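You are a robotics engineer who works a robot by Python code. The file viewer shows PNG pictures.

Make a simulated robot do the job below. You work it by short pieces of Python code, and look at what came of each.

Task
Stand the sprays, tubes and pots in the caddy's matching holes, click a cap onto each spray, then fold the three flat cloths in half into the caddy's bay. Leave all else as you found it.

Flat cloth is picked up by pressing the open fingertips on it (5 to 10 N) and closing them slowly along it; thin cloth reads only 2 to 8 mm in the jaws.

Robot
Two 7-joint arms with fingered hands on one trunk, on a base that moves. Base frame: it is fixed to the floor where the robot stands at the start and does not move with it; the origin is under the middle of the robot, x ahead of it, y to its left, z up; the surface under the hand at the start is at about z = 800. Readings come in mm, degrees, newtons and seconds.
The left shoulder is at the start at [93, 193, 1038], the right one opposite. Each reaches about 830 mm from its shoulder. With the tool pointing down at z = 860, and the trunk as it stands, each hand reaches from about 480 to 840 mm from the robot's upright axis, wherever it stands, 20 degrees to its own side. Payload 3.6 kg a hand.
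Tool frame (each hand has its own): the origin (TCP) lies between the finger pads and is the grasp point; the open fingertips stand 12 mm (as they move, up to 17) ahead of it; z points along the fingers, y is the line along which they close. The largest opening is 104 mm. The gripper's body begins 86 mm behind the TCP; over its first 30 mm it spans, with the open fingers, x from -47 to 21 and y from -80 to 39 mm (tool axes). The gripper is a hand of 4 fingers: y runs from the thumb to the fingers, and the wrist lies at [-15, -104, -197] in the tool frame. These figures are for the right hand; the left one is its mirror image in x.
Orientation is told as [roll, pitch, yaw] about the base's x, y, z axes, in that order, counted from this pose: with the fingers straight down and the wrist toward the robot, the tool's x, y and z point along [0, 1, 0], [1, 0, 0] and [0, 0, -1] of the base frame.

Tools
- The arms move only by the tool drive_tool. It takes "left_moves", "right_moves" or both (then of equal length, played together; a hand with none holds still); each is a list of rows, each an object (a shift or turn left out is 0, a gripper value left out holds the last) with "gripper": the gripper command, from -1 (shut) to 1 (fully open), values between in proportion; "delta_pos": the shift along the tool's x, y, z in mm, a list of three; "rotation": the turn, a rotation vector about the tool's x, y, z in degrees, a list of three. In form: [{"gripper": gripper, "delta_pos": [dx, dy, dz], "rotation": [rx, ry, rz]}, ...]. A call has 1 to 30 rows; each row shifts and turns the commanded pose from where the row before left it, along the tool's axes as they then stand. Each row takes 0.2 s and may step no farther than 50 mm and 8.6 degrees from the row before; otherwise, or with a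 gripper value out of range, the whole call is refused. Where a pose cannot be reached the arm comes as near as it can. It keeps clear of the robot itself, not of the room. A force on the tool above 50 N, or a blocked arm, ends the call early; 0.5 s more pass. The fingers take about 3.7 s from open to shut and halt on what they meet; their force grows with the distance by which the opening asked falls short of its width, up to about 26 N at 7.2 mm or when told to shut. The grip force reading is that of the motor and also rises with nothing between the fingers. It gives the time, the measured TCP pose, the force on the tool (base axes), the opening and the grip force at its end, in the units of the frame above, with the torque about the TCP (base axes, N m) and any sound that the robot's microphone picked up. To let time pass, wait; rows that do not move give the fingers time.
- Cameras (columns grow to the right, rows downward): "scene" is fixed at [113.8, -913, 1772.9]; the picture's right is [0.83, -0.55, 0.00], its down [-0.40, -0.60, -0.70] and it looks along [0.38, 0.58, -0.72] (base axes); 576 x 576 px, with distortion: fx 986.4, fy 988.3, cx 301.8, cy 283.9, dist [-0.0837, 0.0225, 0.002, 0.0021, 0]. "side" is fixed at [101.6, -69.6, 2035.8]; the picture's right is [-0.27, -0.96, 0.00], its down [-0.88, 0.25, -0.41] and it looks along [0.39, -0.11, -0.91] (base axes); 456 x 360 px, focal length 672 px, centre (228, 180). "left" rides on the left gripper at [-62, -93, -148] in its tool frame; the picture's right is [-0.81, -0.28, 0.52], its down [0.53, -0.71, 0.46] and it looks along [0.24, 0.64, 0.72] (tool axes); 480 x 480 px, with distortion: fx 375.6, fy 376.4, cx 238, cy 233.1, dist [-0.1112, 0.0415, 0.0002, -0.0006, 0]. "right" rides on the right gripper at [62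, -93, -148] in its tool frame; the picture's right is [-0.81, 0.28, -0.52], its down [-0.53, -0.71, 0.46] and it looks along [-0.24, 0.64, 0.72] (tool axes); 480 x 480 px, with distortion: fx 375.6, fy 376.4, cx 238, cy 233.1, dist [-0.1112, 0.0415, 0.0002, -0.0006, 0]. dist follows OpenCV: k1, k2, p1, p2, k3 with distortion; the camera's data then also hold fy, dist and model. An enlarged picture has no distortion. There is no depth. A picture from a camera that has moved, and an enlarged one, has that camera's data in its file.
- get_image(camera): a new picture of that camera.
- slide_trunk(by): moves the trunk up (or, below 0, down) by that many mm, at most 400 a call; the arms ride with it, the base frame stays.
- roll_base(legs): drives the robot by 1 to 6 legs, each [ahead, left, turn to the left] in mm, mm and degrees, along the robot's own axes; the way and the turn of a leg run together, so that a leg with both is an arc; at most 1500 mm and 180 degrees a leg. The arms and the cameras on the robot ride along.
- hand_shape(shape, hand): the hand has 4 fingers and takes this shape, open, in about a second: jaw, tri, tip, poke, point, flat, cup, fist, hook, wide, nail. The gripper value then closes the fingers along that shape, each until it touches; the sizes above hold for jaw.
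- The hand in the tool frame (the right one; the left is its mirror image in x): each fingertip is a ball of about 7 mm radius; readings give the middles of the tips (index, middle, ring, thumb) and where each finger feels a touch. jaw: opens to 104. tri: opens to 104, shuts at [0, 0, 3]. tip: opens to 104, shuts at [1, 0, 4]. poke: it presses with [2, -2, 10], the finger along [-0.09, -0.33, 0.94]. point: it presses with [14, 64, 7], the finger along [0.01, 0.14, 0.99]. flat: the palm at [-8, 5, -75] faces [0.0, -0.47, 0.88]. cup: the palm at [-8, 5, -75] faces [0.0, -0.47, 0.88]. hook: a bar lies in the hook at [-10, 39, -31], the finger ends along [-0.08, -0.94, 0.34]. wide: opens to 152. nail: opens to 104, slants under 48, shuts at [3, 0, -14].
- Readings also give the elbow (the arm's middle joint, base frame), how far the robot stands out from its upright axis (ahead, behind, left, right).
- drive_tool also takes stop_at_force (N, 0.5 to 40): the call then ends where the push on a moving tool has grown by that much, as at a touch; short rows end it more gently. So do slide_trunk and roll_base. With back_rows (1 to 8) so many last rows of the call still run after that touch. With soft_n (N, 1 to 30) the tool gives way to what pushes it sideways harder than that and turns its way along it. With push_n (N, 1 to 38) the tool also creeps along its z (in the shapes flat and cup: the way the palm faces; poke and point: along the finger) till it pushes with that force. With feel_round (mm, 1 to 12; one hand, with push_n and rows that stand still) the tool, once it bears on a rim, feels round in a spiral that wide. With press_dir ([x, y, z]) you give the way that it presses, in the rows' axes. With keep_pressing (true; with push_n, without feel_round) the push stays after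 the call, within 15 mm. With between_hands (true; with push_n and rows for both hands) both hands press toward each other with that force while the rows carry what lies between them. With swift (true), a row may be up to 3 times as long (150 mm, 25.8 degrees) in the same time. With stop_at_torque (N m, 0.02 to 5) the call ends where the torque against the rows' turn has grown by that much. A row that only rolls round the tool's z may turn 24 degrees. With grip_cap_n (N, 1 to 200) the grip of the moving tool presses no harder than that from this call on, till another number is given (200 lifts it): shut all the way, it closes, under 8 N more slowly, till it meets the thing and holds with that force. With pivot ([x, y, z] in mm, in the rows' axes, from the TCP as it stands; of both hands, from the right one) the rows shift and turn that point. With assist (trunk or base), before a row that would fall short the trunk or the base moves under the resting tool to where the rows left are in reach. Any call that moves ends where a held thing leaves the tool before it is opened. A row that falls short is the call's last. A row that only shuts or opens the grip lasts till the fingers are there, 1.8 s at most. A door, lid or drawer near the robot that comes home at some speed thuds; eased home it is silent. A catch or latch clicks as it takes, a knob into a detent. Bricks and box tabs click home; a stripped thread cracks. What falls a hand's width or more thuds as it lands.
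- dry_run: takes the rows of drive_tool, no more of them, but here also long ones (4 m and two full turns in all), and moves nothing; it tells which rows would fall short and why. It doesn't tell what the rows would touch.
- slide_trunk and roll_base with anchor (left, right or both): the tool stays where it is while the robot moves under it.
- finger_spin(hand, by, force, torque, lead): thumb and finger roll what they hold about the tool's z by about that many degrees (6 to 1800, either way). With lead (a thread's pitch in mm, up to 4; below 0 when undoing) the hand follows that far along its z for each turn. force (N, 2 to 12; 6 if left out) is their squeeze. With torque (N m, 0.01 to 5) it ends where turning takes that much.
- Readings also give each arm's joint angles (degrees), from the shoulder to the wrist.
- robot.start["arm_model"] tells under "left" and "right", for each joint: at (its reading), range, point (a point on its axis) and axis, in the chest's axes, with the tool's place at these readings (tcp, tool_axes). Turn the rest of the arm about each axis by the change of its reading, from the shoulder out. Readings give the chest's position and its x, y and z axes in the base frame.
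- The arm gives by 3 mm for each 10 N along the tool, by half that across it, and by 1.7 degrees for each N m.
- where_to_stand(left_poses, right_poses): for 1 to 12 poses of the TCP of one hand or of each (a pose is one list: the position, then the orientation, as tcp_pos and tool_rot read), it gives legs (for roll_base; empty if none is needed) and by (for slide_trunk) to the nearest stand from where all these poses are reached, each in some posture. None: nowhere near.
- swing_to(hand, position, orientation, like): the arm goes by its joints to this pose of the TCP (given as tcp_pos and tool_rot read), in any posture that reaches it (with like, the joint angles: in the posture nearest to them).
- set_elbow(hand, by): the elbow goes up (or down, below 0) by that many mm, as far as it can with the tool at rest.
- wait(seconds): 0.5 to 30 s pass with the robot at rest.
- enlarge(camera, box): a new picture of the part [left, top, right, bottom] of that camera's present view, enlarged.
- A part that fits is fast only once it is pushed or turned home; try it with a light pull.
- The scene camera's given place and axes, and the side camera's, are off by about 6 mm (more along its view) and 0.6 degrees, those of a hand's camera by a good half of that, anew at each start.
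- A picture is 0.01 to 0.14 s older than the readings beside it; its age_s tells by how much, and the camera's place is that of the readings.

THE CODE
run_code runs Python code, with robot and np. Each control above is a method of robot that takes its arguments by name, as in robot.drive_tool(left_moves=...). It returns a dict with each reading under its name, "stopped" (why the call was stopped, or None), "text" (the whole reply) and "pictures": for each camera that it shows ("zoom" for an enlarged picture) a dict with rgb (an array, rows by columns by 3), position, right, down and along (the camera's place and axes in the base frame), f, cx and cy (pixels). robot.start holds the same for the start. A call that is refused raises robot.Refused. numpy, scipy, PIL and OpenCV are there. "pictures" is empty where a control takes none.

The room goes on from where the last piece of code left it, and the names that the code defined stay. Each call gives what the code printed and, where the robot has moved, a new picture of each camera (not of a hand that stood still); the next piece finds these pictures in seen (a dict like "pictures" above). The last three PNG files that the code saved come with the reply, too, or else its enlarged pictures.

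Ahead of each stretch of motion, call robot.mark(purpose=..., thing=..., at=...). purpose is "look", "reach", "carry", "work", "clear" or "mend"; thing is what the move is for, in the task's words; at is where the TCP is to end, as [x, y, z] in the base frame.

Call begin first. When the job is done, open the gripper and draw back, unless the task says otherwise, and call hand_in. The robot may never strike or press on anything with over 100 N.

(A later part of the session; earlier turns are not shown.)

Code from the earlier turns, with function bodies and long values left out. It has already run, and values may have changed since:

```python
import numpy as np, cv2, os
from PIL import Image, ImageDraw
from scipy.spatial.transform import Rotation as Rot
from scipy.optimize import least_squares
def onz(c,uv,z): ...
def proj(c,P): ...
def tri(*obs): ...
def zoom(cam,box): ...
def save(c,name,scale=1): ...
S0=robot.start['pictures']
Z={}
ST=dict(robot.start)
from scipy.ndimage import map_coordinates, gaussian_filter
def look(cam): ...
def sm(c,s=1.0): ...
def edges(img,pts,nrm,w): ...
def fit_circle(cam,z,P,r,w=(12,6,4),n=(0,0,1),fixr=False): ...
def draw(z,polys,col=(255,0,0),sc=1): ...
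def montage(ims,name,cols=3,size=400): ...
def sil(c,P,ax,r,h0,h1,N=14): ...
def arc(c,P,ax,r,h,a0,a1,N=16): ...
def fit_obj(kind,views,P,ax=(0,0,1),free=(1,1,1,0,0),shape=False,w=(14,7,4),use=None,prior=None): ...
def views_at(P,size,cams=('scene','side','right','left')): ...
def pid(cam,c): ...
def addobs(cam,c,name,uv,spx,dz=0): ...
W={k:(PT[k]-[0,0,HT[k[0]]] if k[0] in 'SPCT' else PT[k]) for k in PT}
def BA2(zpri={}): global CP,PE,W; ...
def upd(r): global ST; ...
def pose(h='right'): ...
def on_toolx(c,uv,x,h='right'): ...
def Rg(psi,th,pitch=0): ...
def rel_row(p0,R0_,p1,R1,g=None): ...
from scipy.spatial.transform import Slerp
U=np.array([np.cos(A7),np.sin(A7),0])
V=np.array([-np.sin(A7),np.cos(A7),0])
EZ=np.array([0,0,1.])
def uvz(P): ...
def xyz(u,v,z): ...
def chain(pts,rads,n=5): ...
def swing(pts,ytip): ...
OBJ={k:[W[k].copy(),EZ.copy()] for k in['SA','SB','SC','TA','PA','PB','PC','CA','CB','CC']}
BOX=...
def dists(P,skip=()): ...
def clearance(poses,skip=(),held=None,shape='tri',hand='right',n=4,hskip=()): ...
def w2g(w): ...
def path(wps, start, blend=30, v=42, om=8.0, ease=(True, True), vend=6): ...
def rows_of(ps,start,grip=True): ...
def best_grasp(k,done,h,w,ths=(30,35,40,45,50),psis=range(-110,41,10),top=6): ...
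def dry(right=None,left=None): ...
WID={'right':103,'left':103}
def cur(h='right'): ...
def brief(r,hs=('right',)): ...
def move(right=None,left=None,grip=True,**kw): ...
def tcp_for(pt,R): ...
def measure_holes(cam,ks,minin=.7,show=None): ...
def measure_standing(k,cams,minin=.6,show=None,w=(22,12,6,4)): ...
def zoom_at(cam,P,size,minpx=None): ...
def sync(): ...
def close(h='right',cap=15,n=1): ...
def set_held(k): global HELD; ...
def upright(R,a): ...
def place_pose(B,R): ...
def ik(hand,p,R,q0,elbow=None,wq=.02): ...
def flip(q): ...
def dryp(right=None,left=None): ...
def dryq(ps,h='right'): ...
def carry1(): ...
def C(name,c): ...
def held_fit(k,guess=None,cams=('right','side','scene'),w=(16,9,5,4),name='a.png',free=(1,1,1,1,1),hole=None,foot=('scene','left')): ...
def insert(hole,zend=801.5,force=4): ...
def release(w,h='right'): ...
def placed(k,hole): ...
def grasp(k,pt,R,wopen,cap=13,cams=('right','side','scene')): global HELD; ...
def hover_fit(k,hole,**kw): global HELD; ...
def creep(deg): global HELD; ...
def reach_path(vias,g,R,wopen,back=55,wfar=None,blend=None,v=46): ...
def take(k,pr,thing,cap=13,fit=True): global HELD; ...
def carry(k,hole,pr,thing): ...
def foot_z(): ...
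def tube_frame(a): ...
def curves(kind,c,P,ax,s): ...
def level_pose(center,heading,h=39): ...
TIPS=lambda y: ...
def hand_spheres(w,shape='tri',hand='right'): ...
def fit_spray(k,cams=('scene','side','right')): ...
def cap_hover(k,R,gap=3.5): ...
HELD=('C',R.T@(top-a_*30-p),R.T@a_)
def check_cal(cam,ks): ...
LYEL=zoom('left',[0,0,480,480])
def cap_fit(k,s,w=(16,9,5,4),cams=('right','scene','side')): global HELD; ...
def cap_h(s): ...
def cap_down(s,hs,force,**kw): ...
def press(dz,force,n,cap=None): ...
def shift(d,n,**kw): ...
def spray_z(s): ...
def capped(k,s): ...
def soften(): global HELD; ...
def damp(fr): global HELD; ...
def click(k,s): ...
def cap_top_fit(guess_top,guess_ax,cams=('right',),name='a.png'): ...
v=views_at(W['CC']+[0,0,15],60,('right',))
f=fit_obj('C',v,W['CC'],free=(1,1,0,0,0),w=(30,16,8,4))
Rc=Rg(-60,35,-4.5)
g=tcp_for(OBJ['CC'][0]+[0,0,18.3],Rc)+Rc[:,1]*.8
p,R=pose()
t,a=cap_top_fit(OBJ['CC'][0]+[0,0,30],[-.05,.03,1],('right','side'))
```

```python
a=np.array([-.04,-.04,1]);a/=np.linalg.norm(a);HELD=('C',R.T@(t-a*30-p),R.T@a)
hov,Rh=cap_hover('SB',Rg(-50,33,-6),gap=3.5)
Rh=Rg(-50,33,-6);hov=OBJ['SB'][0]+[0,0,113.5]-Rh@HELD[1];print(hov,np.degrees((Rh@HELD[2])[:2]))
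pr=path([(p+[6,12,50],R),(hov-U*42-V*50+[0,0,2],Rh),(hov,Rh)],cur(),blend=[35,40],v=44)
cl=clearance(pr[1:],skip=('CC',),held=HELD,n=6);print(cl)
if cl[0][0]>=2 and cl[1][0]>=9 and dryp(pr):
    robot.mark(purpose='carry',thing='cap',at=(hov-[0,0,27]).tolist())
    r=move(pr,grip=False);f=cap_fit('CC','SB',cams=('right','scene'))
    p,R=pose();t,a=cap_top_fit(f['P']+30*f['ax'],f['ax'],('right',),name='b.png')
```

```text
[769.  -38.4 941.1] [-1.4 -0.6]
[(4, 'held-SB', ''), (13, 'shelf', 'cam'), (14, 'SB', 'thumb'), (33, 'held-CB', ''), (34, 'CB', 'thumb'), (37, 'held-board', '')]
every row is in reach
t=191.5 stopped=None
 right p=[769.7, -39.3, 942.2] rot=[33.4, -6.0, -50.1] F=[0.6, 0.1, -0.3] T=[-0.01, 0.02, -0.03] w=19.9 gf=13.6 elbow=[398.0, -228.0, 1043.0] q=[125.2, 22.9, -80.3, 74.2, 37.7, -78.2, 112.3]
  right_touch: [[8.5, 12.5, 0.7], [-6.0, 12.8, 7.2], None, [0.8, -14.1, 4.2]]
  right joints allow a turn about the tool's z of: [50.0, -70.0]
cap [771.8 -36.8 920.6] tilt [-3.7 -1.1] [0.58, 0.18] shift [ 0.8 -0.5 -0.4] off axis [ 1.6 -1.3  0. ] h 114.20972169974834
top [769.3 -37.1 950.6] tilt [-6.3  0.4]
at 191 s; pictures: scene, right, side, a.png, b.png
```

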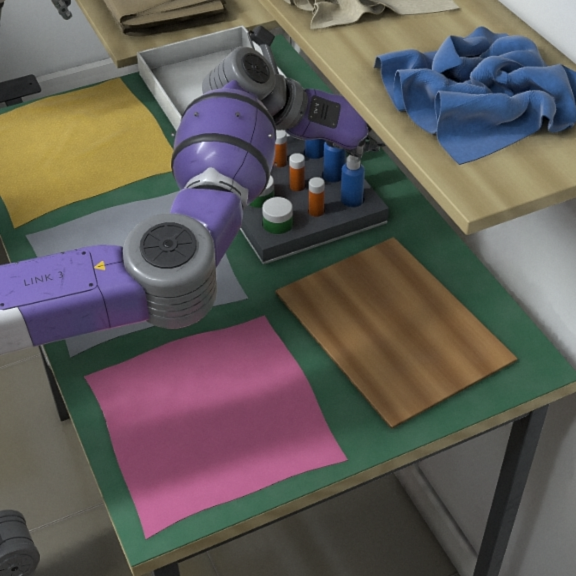

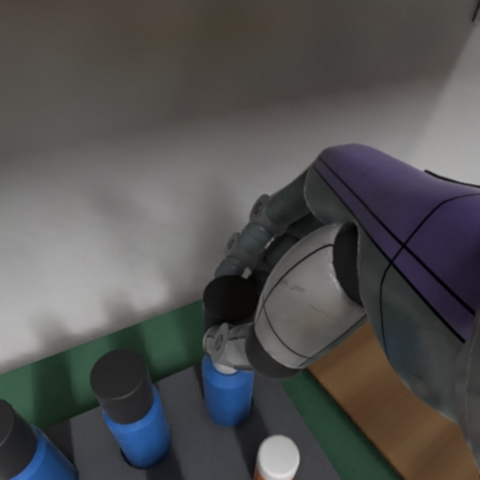

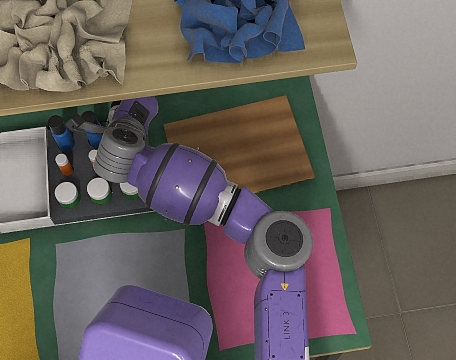

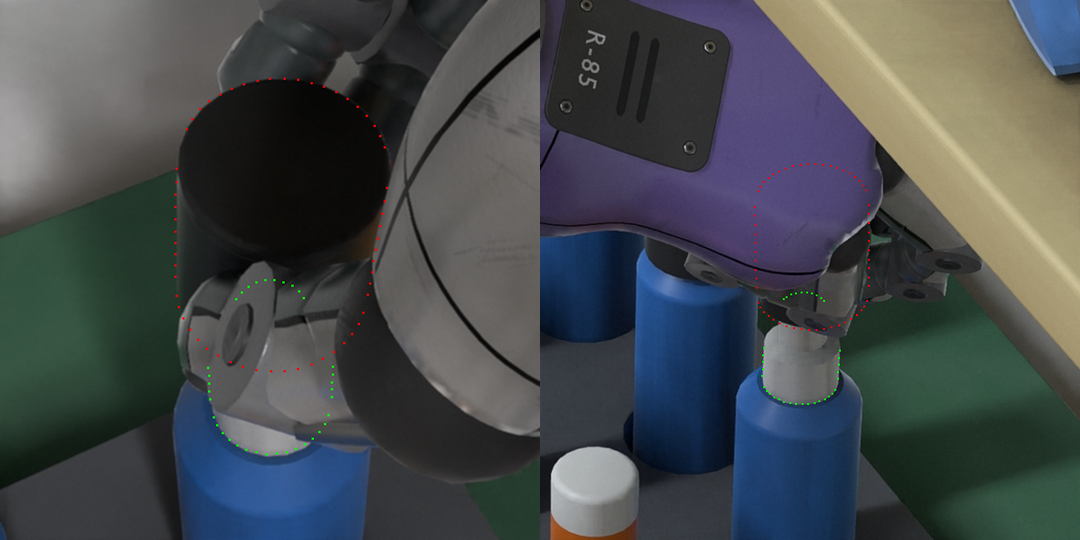

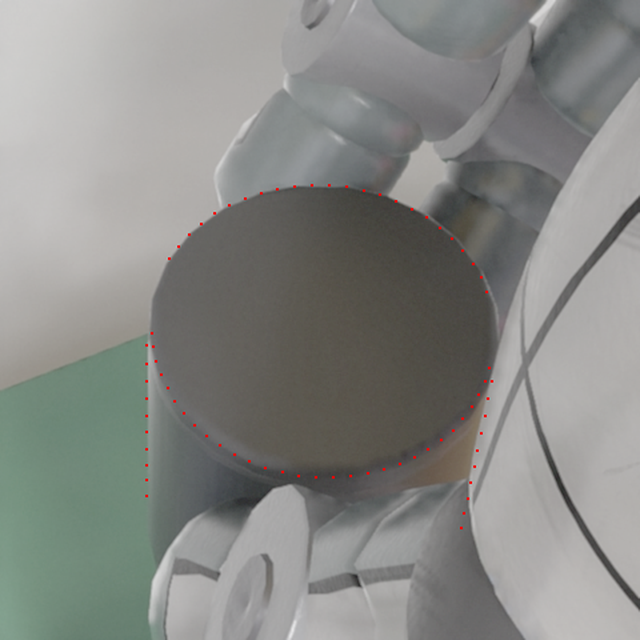

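```python
def click(k,s):
    robot.mark(purpose='work',thing='cap',at=(pose()[0]-[0,0,29]).tolist())
    r=cap_down(s,[109,104,100,96,92,89,86,84],5)
    if cap_h(s)[0]>89.6: print('stopped high');return False
    r=press(16,24,8,cap=22)
    if 'heard' not in r: print('no snap');return False
    F=r['right_ft_force'][2];z0=spray_z(s);h0=cap_h(s)[0]
    r=shift([0,0,max(F,0)*.66+6],3);print('rise',cap_h(s)[0]-h0)
    montage([z0,spray_z(s)],'a.png',2,560);return True
ok=click('CC','SB')
```

```text
[(14, 'shelf', 'cam'), (33, 'SC', 'thumb'), (37, 'TC', 'thumb')]
t=193.4 stopped=None
 right p=[769.7, -37.7, 914.6] rot=[30.0, -4.7, -49.8] F=[0.3, 0.3, 3.8] T=[0.01, 0.01, 0.0] w=19.6 gf=14.1 elbow=[401.0, -218.0, 1037.0] q=[124.1, 21.2, -81.8, 70.9, 39.4, -77.7, 110.8]
  right_touch: [[7.9, 12.6, 0.6], [-6.9, 12.3, 6.7], None, [1.3, -14.5, 4.5]]
  right joints allow a turn about the tool's z of: [40.0, -70.0]
cap h (np.float64(86.47475812364132), array([ 0.3, -0.2,  0. ]))
t=195.4 stopped=None
 right p=[769.2, -37.6, 911.1] rot=[30.8, -5.1, -49.8] F=[-1.2, -0.6, 21.7] T=[-0.01, -0.05, 0.03] w=19.6 gf=21.8 elbow=[400.0, -220.0, 1033.0] q=[123.2, 21.5, -81.6, 71.6, 37.9, -77.1, 111.7]
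  right_touch: [[7.8, 13.1, 2.4], [-4.6, 12.8, 7.8], None, [2.8, -13.5, 3.4]]
  right joints allow a turn about the tool's z of: [50.0, -70.0]
  heard: snap
t=196.4 stopped=None
 right p=[770.0, -36.7, 915.4] rot=[29.8, -4.5, -49.8] F=[-0.1, -0.2, -0.5] T=[0.0, 0.02, -0.01] w=19.0 gf=21.4 elbow=[401.0, -217.0, 1036.0] q=[123.8, 20.9, -80.9, 70.6, 39.0, -78.2, 110.1]
  right_touch: [[7.9, 12.1, 2.3], [-8.0, 13.3, 7.9], None, [2.4, -13.3, 2.9]]
  right joints allow a turn about the tool's z of: [50.0, -70.0]
rise 4.27446497458493
at 196 s; pictures: scene, right, side, a.png
```

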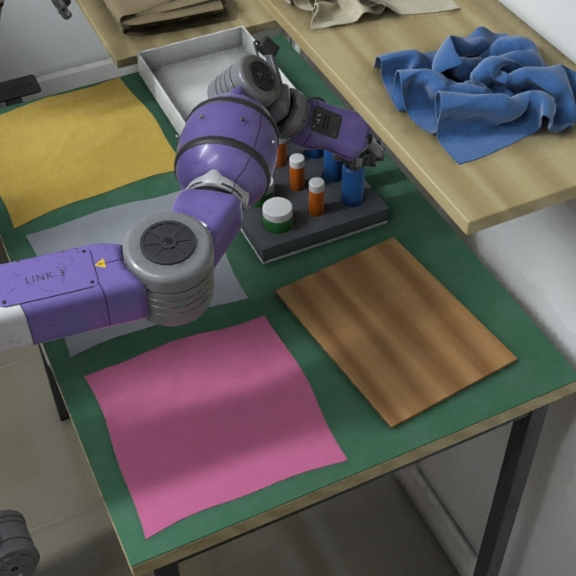

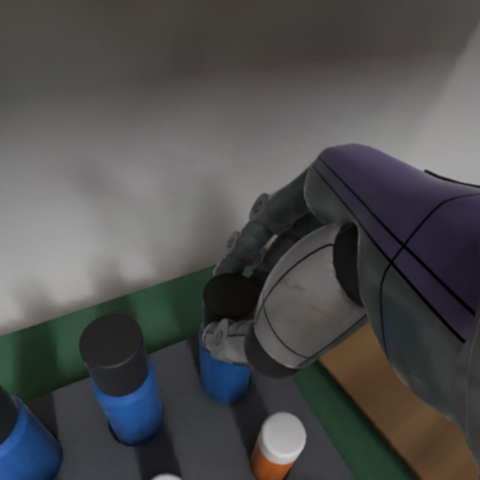

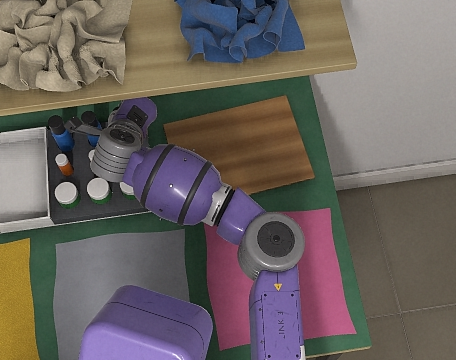

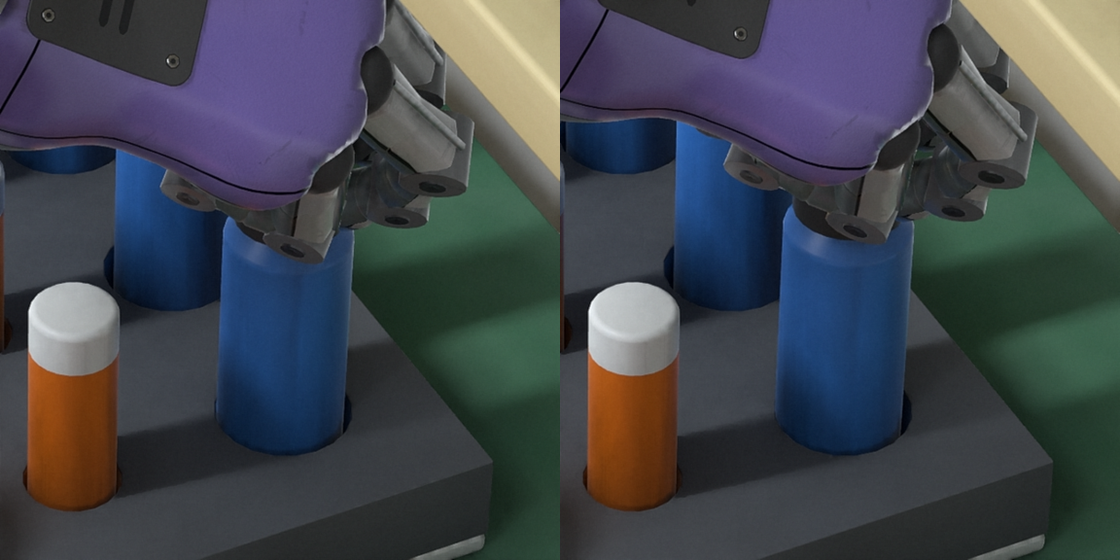

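```python
r=shift([-.3,-.4,-4],2,stop_at_force=2.5);capped('CC','SB');p,R=pose()
robot.mark(purpose='clear',thing='cap',at=(p-R[:,2]*30).tolist());release(39)
def ortho(c,z=802,ur=(270,900),vr=(-360,580),res=1.0):
    # image: up=+u, left=+v
    us=np.arange(ur[1],ur[0],-res);vs=np.arange(vr[1],vr[0],-res);UU,VV=np.meshgrid(us,vs,indexing='ij')
    P=UU.reshape(-1,1)*U+VV.reshape(-1,1)*V+EZ*z;uv=proj(c,P).reshape(len(us),len(vs),2).astype(np.float32)-.5
    d=((P-c['position'])@c['along']).reshape(len(us),len(vs));uv[d<20]=-100
    return cv2.remap(c['rgb'],uv[...,0],uv[...,1],cv2.INTER_CUBIC)
def grid(im,ur,vr,res,step=50):
    I=Image.fromarray(im);d=ImageDraw.Draw(I,'RGBA')
    for u in range(int(np.ceil(ur[0]/step)*step),int(ur[1]),step): y=(ur[1]-u)/res;d.line([0,y,I.width,y],fill=(255,255,255,50));d.text((2,y),str(u),fill=(255,0,0))
    for v_ in range(int(np.ceil(vr[0]/step)*step),int(vr[1]),step): x=(vr[1]-v_)/res;d.line([x,0,x,I.height],fill=(255,255,255,50));d.text((x+2,2),str(v_),fill=(255,0,0))
    return np.array(I)
ur,vr=(270,900),(-360,600)
scA=zoom('scene',[0,0,360,360]);sdA=zoom('side',[0,0,456,360])
a=ortho(C('scene',scA),ur=ur,vr=vr);b=ortho(C('scene',zoom('scene',[0,0,576,576])),ur=ur,vr=vr);m=a.sum(2)>0;b[m]=a[m]
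l=ortho(C('left',LYEL),ur=ur,vr=vr)
Image.fromarray(grid(b,ur,vr,1)).resize((1440,945)).save('a.png');Image.fromarray(grid(l,ur,vr,1)).resize((1440,945)).save('b.png')
```

```text
t=197.3 stopped=None
 right p=[769.4, -37.6, 913.1] rot=[29.9, -4.6, -49.8] F=[0.0, -0.2, 2.2] T=[0.02, 0.08, 0.02] w=19.0 gf=21.9 elbow=[401.0, -218.0, 1034.0] q=[123.5, 21.1, -80.9, 71.0, 38.7, -78.1, 110.4]
  right_touch: [[8.1, 13.1, 2.4], [-7.0, 13.2, 9.1], None, [1.9, -13.1, 2.6]]
  right joints allow a turn about the tool's z of: [40.0, -70.0]
open 39.5 [0.3, -0.5, 0.4]
at 199 s; pictures: scene, right, side, a.png, b.png
```

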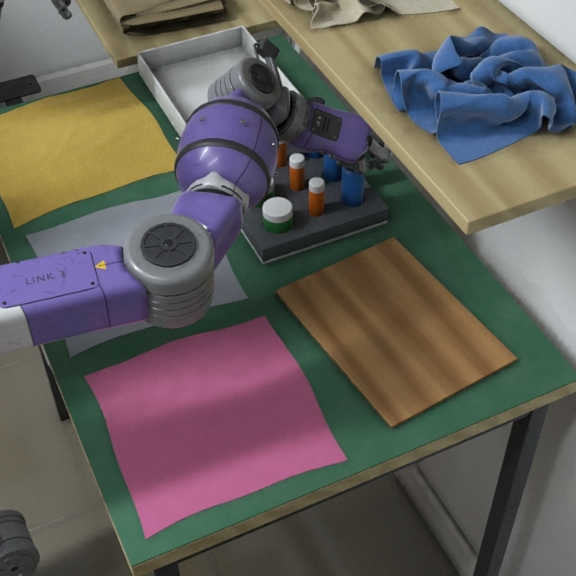

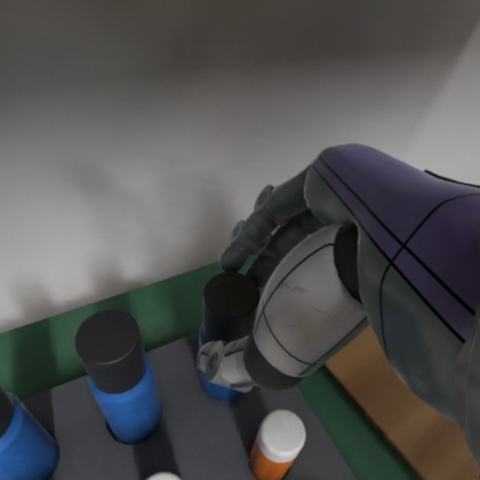

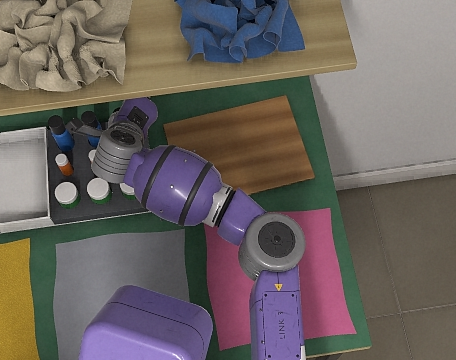

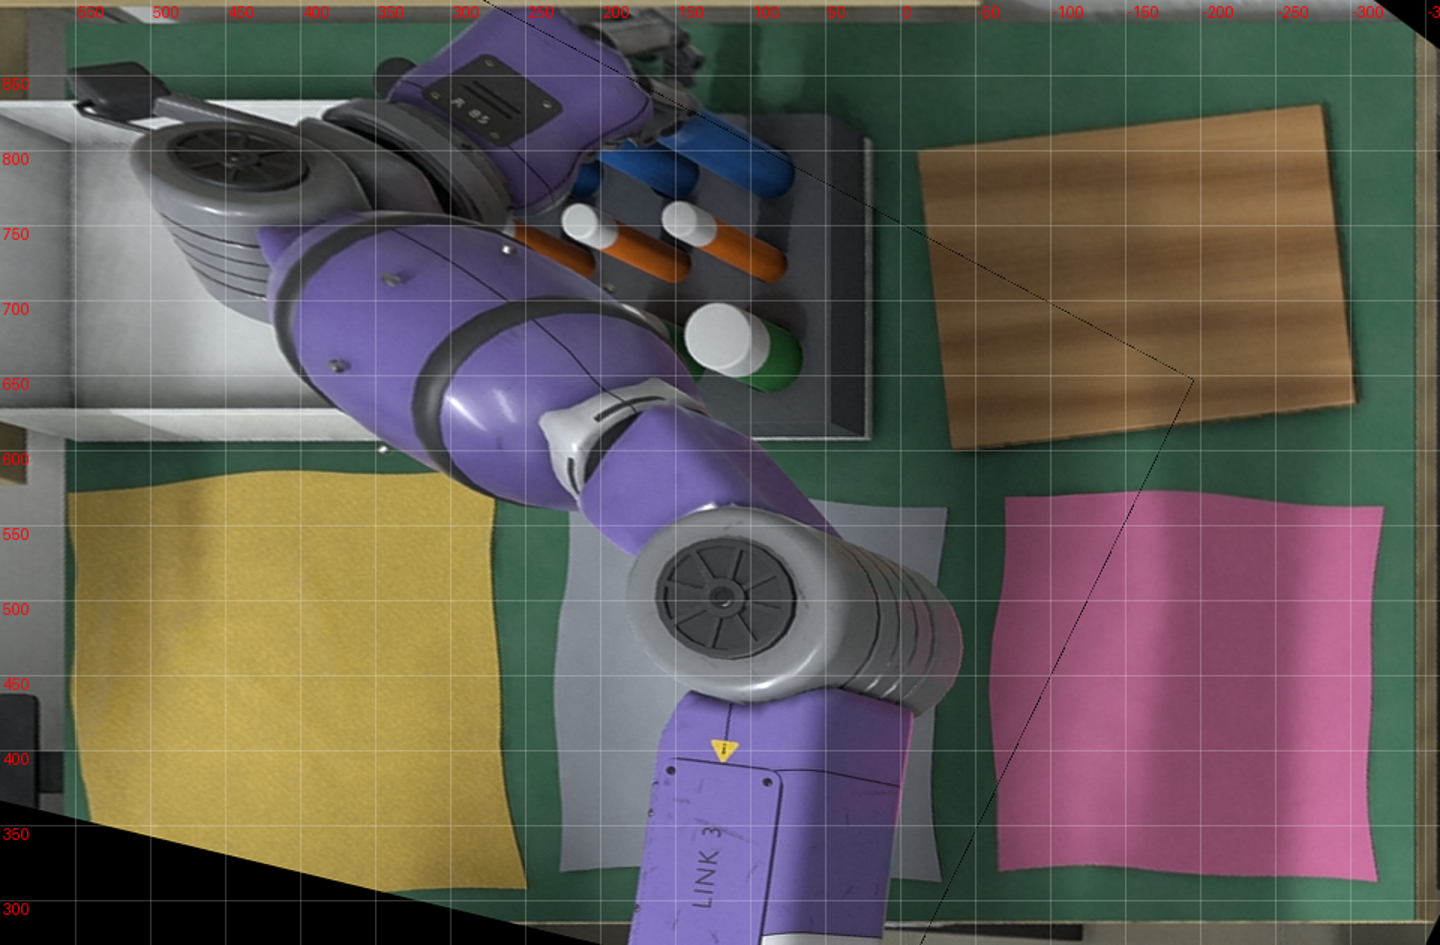

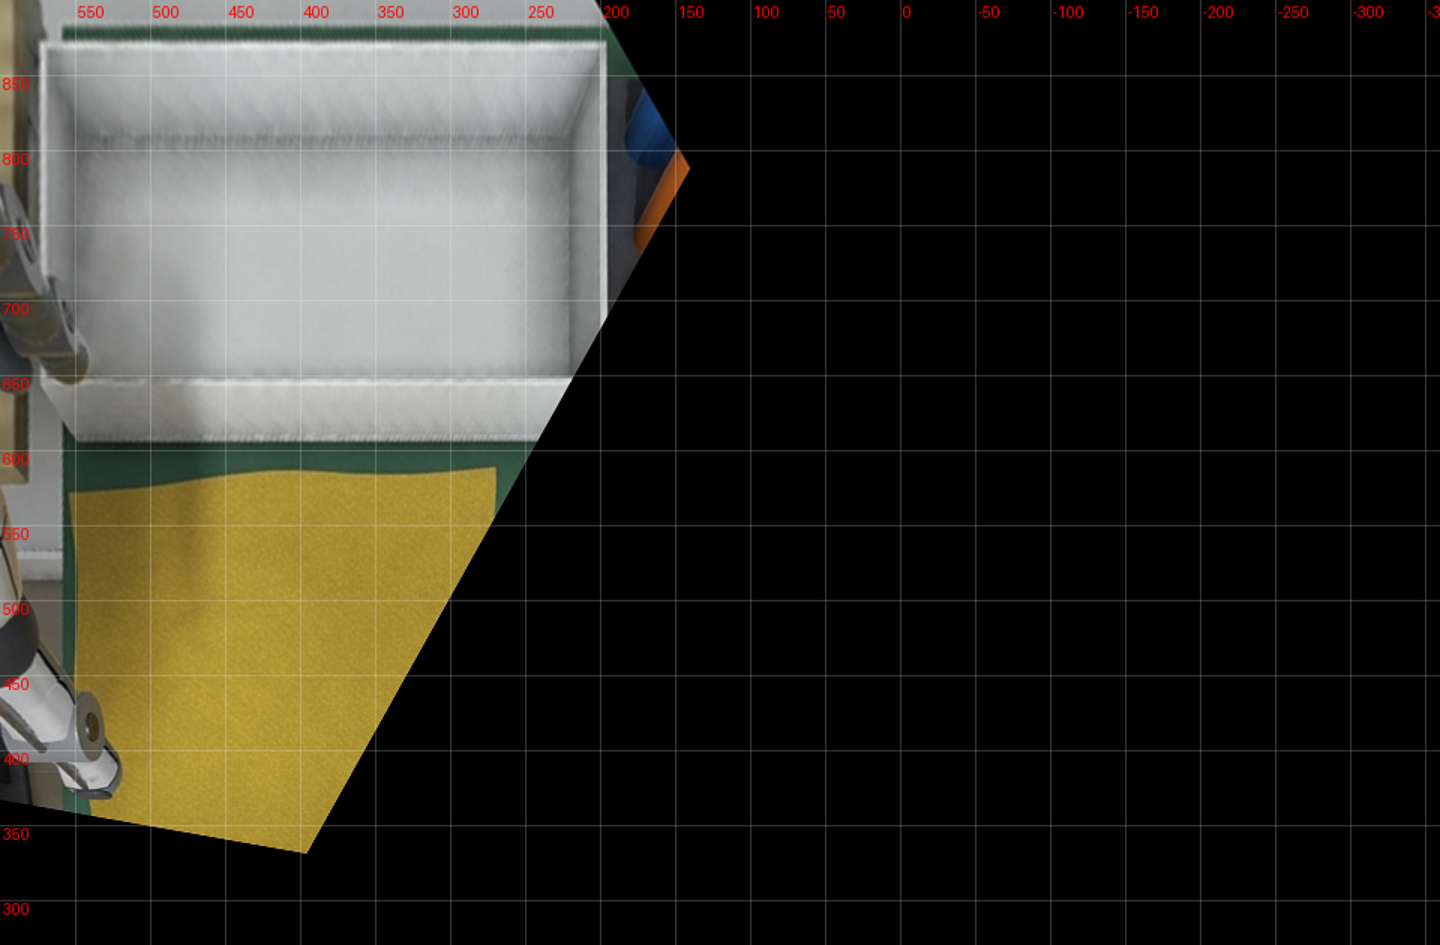

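```python
za=zoom('left',[0,300,300,480]);zb=zoom('scene',[0,0,160,160])
g_=lambda z:(255*(z['rgb']/255.)**.6).astype(np.uint8)
Image.fromarray(g_(za)).resize((960,960*za['rgb'].shape[0]//za['rgb'].shape[1])).save('a.png');Image.fromarray(g_(zb)).resize((864,864)).save('b.png')
print(za['rgb'].shape, sorted(os.listdir('pics'))[:12], len(os.listdir('pics')))
```

```text
(480, 480, 3) ['000_left.json', '000_left.png', '000_right.json', '000_right.png', '000_scene.json', '000_scene.png', '000_side.json', '000_side.png', '001_left.json', '001_left.png', '001_right.json', '001_right.png'] 1236
at 199 s; pictures: a.png, b.png
```

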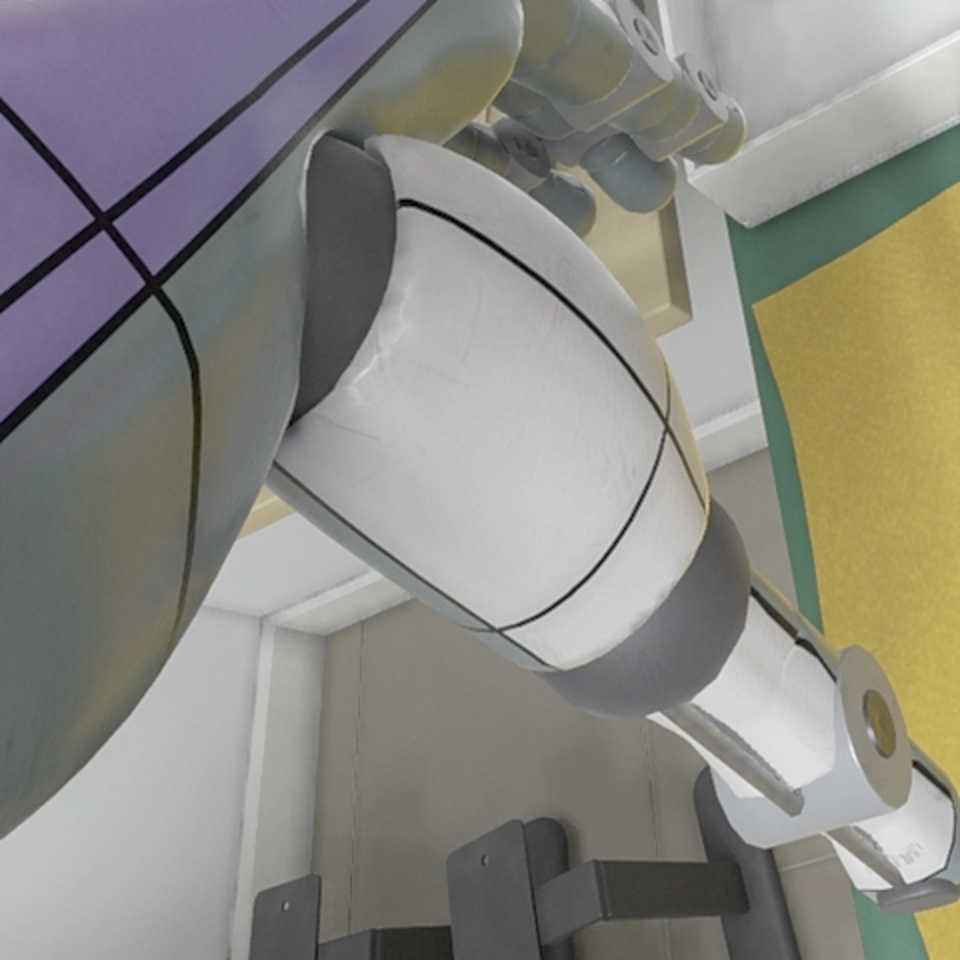

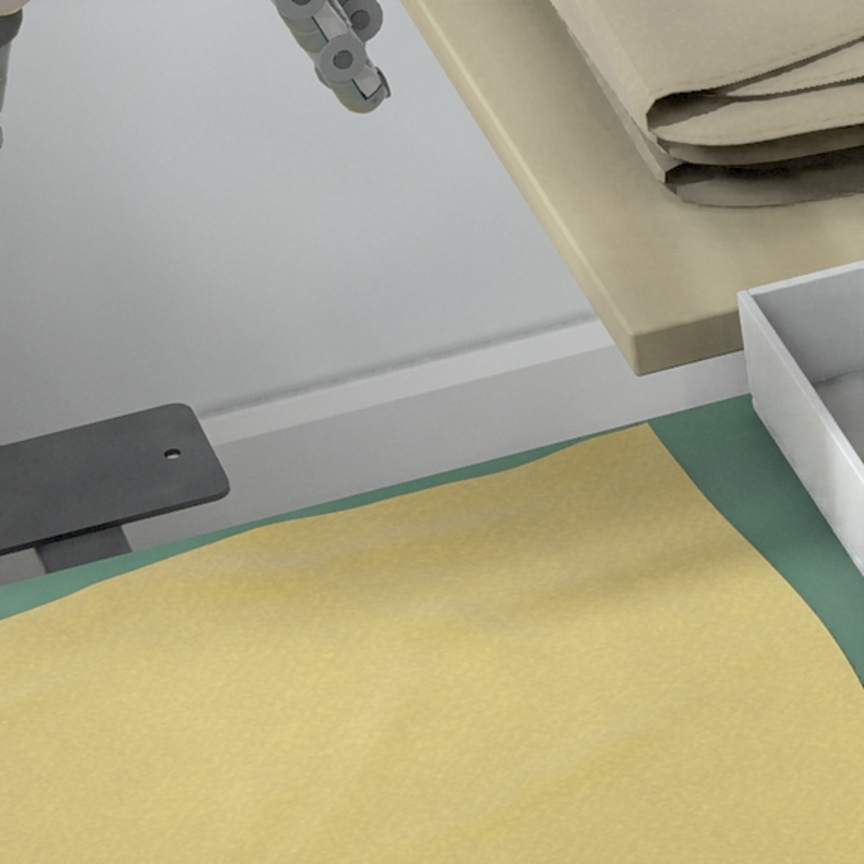

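```python
cl_=C('left',za);cs_=C('scene',zb);L=lambda p:(p[0]/2,p[1]/2);S=lambda p:(p[0]/1.5,p[1]/1.5)
for n,a_,b_ in[('hole',(486,860),(173,454)),('plate corner',(521,821),(230,490)),('side shelf',(671,303),(634,335))]:
    P,e=tri((cl_,L(a_)),(cs_,S(b_)));print(n,uvz(P),e)
P1=tri((cl_,L((486,860))),(cs_,S((173,454))))[0]
print('plate1',[uvz(onz(cl_,L(q),P1[2])) for q in[(521,821),(448,855),(540,958)]],'plate2',uvz(onz(cl_,L((286,905)),P1[2])))
print('foot1',[uvz(onz(cl_,L(q),30)) for q in[(710,770),(735,890),(765,958)]],'foot2',uvz(onz(cl_,L((545,820)),30)))
print('floor corner',uvz(onz(cl_,L((326,633)),0)),uvz(onz(cl_,L((765,450)),0)),uvz(onz(cl_,L((314,870)),0)))
print('plate scene',[uvz(onz(cs_,S(q),P1[2])) for q in[(0,552),(0,440)]])
sc_=C('scene',S0['scene']);print('leg near-right',uvz(onz(sc_,(165,568),765)),'legs left',[uvz(onz(sc_,q,0)) for q in[(62,420)]],[uvz(onz(sc_,(50,355),z)) for z in(0,300,600)])
Z['sc_bl']=zoom('scene',[0,300,276,576]);save(g_(Z['sc_bl']),'a.png',1.5)
```

```text
hole [448.  827.6 657.5] [6.7 6.7]
plate corner [464.  819.2 641.2] [7.2 7.2]
side shelf [577.6 580.1 819.7] [0.2 0.2]
plate1 [array([453. , 803.7, 657.5]), array([448.6, 851.5, 657.5]), array([395.6, 795.4, 657.5])] plate2 [449.6 967.1 657.5]
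foot1 [array([ 582.3, 1087.1,   30. ]), array([ 472.6, 1076.2,   30. ]), array([ 413. , 1053.3,   30. ])] foot2 [ 585.5 1308.7   30. ]
floor corner [ 911.6 1711.6    0. ] [906.5 970.7   0. ] [ 619.3 1706.     0. ]
plate scene [array([380.8, 795.1, 657.5]), array([398.1, 867.4, 657.5])]
leg near-right [ 323.1 -339.7  765. ] legs left [array([312.8, 519.9,   0. ])] [array([340.4, 716.6,   0. ]), array([321.5, 444.2, 300. ]), array([302.6, 171.7, 600. ])]
at 199 s; pictures: a.png
```

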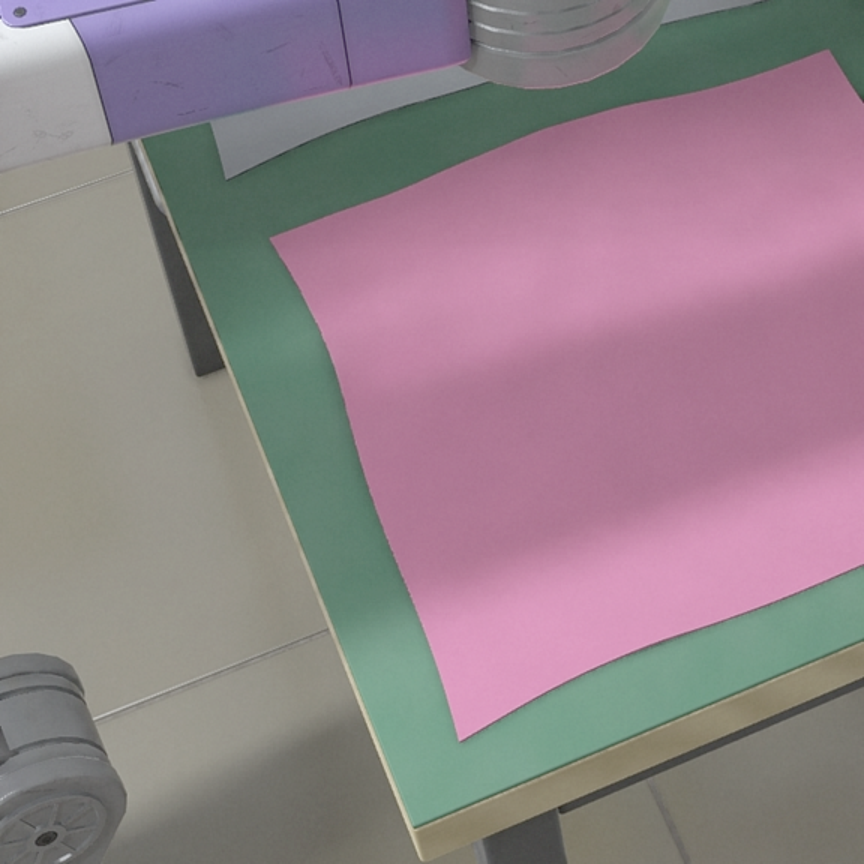

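```python
for n,a_,b_ in[('hole2',(286,905),(173,454)),('corner2',(317,875),(230,490))]:
    P,e=tri((cl_,L(a_)),(cs_,S(b_)));print(n,uvz(P),e)
P2=tri((cl_,L((286,905))),(cs_,S((173,454))))[0]
print('plate1 at that height',[uvz(onz(cl_,L(q),P2[2])) for q in[(521,821),(540,958)]])
cb=C('scene',Z['sc_bl'])
for z in(100,300,500,700): print(z,'hub',onz(cb,(47/1.5,836/1.5),z),'front',onz(cb,(127/1.5,800/1.5),z))
print(ST['robot x, y, heading'],ST['stands out'])
```

```text
hole2 [ 534.5 1438.2  263.3] [0.2 0.2]
corner2 [ 554.2 1410.2  252.5] [0.5 0.5]
plate1 at that height [array([ 540.4, 1142.4,  263.3]), array([ 436.7, 1127.4,  263.3])]
100 hub [146.4 128.9 100. ] front [195.9 125.1 100. ]
300 hub [142.7   4.1 300. ] front [186.3   0.7 300. ]
500 hub [ 139.  -120.7  500. ] front [ 176.7 -123.6  500. ]
700 hub [ 135.3 -245.5  700. ] front [ 167. -248.  700.]
[5.2, 58.6, -0.0] [800.0, 290.0, 560.0, 350.0]
at 199 s; pictures: none, as the robot has not moved
```

```python
BOX['bayN']=([607,215,799],[611,549,847.5]);BOX['bayF']=([803,215,799],[807,549,847.5]);BOX['bayL']=([607,545,799],[807,549,847.5]);BOX['bayR']=([607,215,799],[807,219,847.5]);BOX['side']=([575,578,780],[900,1100,822]);BOX['table']=([285,-345,760],[885,558,800.5])
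p,R=pose();R00=Rg(0,0)
st=(p-R[:,2]*8,R,39)
pr=[st]+path([(p-R[:,2]*33-U*4,R,40),(np.array([690,-55,940.]),Rg(-38,24,-3),46),(np.array([503,-35,890.]),R00,52)],st,blend=[10,50],v=42)
pl=path([(np.array([503,155,890.]),R00,52)],cur('left'),v=26)
print(len(pr),len(pl),clearance(pr[1:],n=5))
if dryp(pr,pl):
    robot.mark(purpose='reach',thing='grey cloth',at=xyz(441,2,812).tolist())
    r=move(pr,pl)
    r=upd(robot.hand_shape(shape='jaw',hand='right'));WID['right']=103
    r=upd(robot.roll_base(legs=[[-49,43,-7.15]]));brief(r,('right','left'));print(r['robot x, y, heading'],uvz(pose()[0]),uvz(pose('left')[0]))
```

```text
12 13 [(7, 'CC', 'index'), (15, 'SB', 'index'), (18, 'shelf', 'cam'), (37, 'CB', 'thumb'), (39, 'TC', 'thumb')]
every row is in reach
t=201.9 stopped=None
 right p=[502.6, -35.4, 891.1] rot=[0.0, 0.1, -0.1] F=[0.1, -0.2, 0.2] T=[0.02, 0.04, 0.0] w=51.5 gf=0.1 elbow=[340.0, -332.0, 1059.0] q=[129.4, 44.9, -84.0, 128.6, 60.6, -90.6, 82.3]
 left p=[502.7, 155.1, 890.0] rot=[0.0, 0.1, 0.0] F=[0.1, 0.0, 0.0] T=[0.0, 0.01, -0.02] w=51.2 gf=0.0 elbow=[348.0, 436.0, 984.0] q=[109.9, 40.4, -62.3, 128.5, 53.0, -103.8, 73.5]
  left joints allow a turn about the tool's z of: [230.0, -130.0]
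  right joints allow a turn about the tool's z of: [130.0, -230.0]
t=204.1 stopped=None
 right p=[441.7, -48.6, 891.3] rot=[0.0, 0.0, -7.1] F=[0.1, -0.2, 0.2] T=[0.05, 0.04, 0.01] w=98.8 gf=0.1 elbow=[244.0, -324.0, 1059.0] q=[129.4, 44.9, -84.0, 128.5, 60.6, -90.5, 82.3]
 left p=[464.8, 139.8, 890.1] rot=[0.0, 0.1, -7.0] F=[0.1, -0.1, 0.2] T=[0.01, 0.04, 0.01] w=52.4 gf=0.1 elbow=[345.0, 437.0, 984.0] q=[109.9, 40.4, -62.3, 128.5, 53.0, -103.8, 73.5]
[-36.2, 105.5, -7.0] [444.3   6.8 891.3] [443.8 196.6 890.1]
at 204 s; pictures: scene, right, left, side
```

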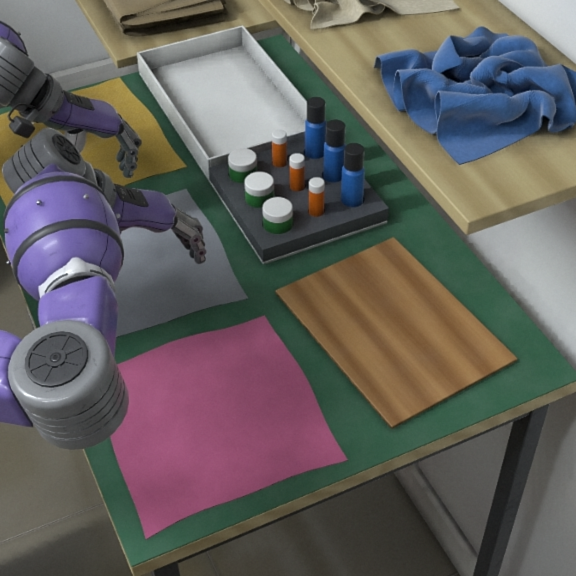

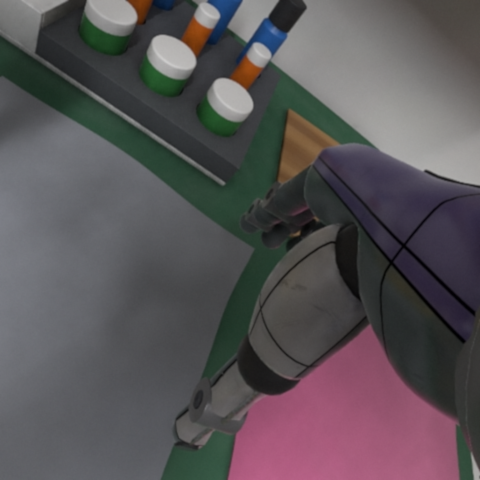

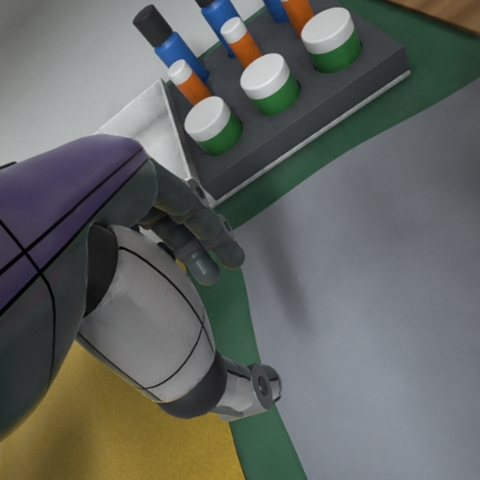

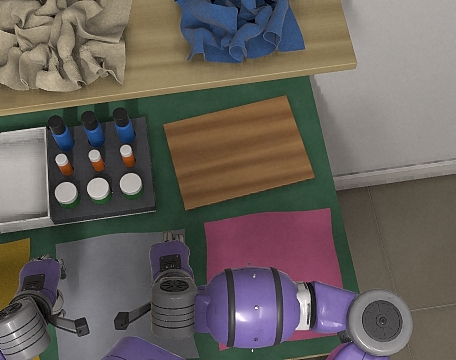

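```python
HS=('right','left')
def both_to(tr,tl,**kw):
    a=path(tr,cur('right'),**kw);b=path(tl,cur('left'),**kw);n=max(len(a),len(b))
    def rs(ps,st):
        ps=[st]+ps;t=np.linspace(0,len(ps)-1,n+1)[1:];P=np.array([q[0] for q in ps]);sl=Slerp(np.arange(len(ps)),Rot.from_matrix([q[1] for q in ps]));G=[q[2] for q in ps];i=np.arange(len(ps))
        return [(np.array([np.interp(x,i,P[:,j]) for j in range(3)]),sl(x).as_matrix(),np.interp(x,i,G)) for x in t]
    return rs(a,cur('right')),rs(b,cur('left'))
Rq=Rg(-8.7,0);PR=xyz(438.4,10,818);PL=xyz(443.7,200,818)
a,b=both_to([(PR+[0,0,14],Rq,50),(PR,Rq,50)],[(PL+[0,0,14],Rq,50),(PL,Rq,50)],v=24,blend=5)
print(len(a))
if dryp(a,b):
    r=move(a,b)
    robot.mark(purpose='work',thing='grey cloth',at=(PR-[0,0,5]).tolist())
    still=[{'delta_pos':[0,0,0]}]*5
    r=upd(robot.drive_tool(right_moves=still,left_moves=still,push_n=7));brief(r,HS);print(r['right_fingertips'],r['left_fingertips'])
```

```text
9
every row is in reach
t=206.4 stopped=None
 right p=[436.0, -44.6, 818.1] rot=[0.0, 0.0, -8.6] F=[-0.3, -0.3, 0.3] T=[0.04, -0.01, 0.03] w=45.4 gf=0.1 elbow=[247.0, -321.0, 1022.0] q=[121.4, 44.2, -90.6, 130.1, 48.2, -87.9, 88.5]
 left p=[465.3, 142.9, 817.7] rot=[0.0, 0.1, -8.5] F=[0.0, -0.2, 0.3] T=[0.03, 0.03, 0.0] w=50.7 gf=0.0 elbow=[325.0, 452.0, 946.0] q=[100.6, 43.3, -67.3, 129.2, 42.3, -95.7, 72.5]
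  left joints allow a turn about the tool's z of: [230.0, -100.0]
  right joints allow a turn about the tool's z of: [90.0, -240.0]
t=207.6 stopped=None
 right p=[436.9, -44.7, 812.0] rot=[0.0, -0.3, -8.6] F=[-0.4, -0.8, 9.7] T=[-0.03, 0.01, 0.01] w=51.0 gf=0.2 elbow=[247.0, -321.0, 1018.1] q=[120.4, 44.1, -91.1, 129.9, 46.7, -87.5, 88.7]
 left p=[465.2, 142.7, 812.0] rot=[0.0, -0.2, -8.5] F=[0.6, -0.3, 6.2] T=[0.05, -0.03, 0.01] w=51.0 gf=0.0 elbow=[324.0, 452.0, 943.0] q=[99.7, 43.4, -67.8, 129.2, 40.9, -95.0, 72.7]
  left_mean force: [0.51, -0.3, 3.44]
  right_mean force: [-0.15, -0.34, 3.8]
  left joints allow a turn about the tool's z of: [240.0, -120.0]
  right joints allow a turn about the tool's z of: [90.0, -240.0]
[[6.5, 32.4, 3.6], [-11.4, 32.6, 4.3], [-27.6, 32.6, -0.7], [-0.7, -33.9, 3.3]] [[-5.8, 32.6, 3.5], [10.8, 32.2, 3.6], [26.9, 33.1, 0.8], [-0.4, -33.6, 3.5]]
at 208 s; pictures: scene, right, left, side
```

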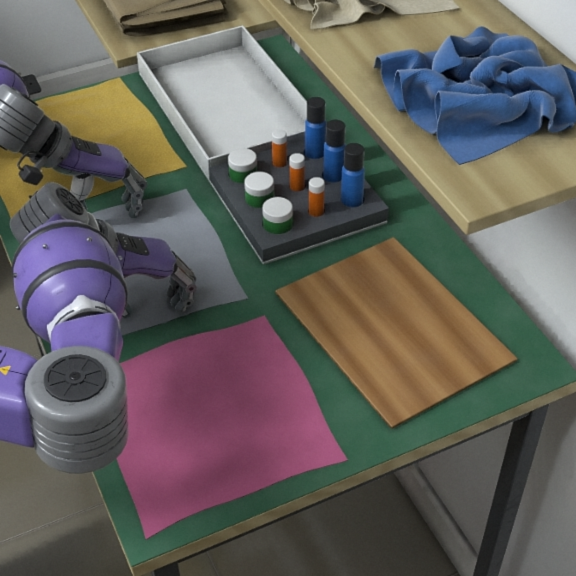

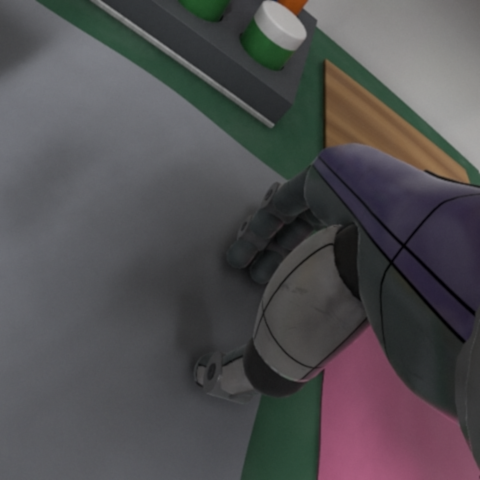

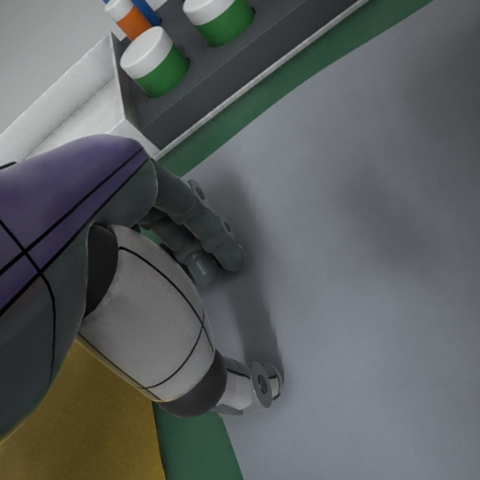

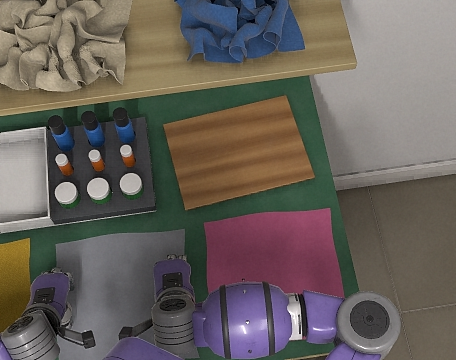

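```python
def pinch(w0=50,F=7):
    rows=[{'gripper':w2g(w)} for w in np.arange(w0-5,12,-5)]+[{'gripper':-1}]*3
    r=upd(robot.drive_tool(right_moves=rows,left_moves=rows,push_n=F,grip_cap_n=200));brief(r,HS);print(r['right_fingertips'],r['left_fingertips'])
    for h in HS: WID[h]=r[h+'_gripper_width']
    return r
def hand_views(name='a.png',size=110):
    ims=[]
    for h in HS: ims.append(g_(zoom_at(h,pose(h)[0],size)))
    for h in HS:
        z=zoom_at('scene',pose(h)[0],150)
        if z is not None: ims.append(z['rgb'])
    montage(ims,name,2,520)
r=pinch();hand_views()
```

```text
t=209.7 stopped=stopped in row 6 (right hand): the held thing left the tool; the commanded pose is now the measured one
 right p=[437.6, -44.6, 810.8] rot=[-0.1, -0.3, -8.6] F=[0.2, -0.3, 0.4] T=[0.03, 0.04, 0.02] w=17.9 gf=24.8 elbow=[247.0, -320.0, 1017.0] q=[120.3, 44.1, -91.0, 129.8, 46.5, -87.5, 88.6]
 left p=[465.9, 142.7, 810.6] rot=[0.0, -0.3, -8.5] F=[-0.6, 0.5, 1.8] T=[0.01, 0.0, 0.01] w=16.8 gf=24.6 elbow=[323.0, 452.0, 942.0] q=[99.5, 43.4, -67.7, 129.2, 40.7, -94.9, 72.6]
  left_mean force: [1.41, -0.46, 6.44]
  right_mean force: [1.3, -0.33, 6.14]
  left joints allow a turn about the tool's z of: [240.0, -120.0]
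  right joints allow a turn about the tool's z of: [90.0, -240.0]
  stopped in row 6 (right hand): the held thing left the tool; the commanded pose is now the measured one
[[6.7, 8.6, 1.4], [-11.6, 17.0, 2.3], [-28.3, 15.1, -0.6], [1.2, -0.1, -1.8]] [[-6.0, 13.6, 2.6], [11.3, 13.3, 0.3], [26.3, 14.1, 0.1], [-1.0, -0.9, -1.7]]
at 210 s; pictures: scene, right, left, side, a.png
```

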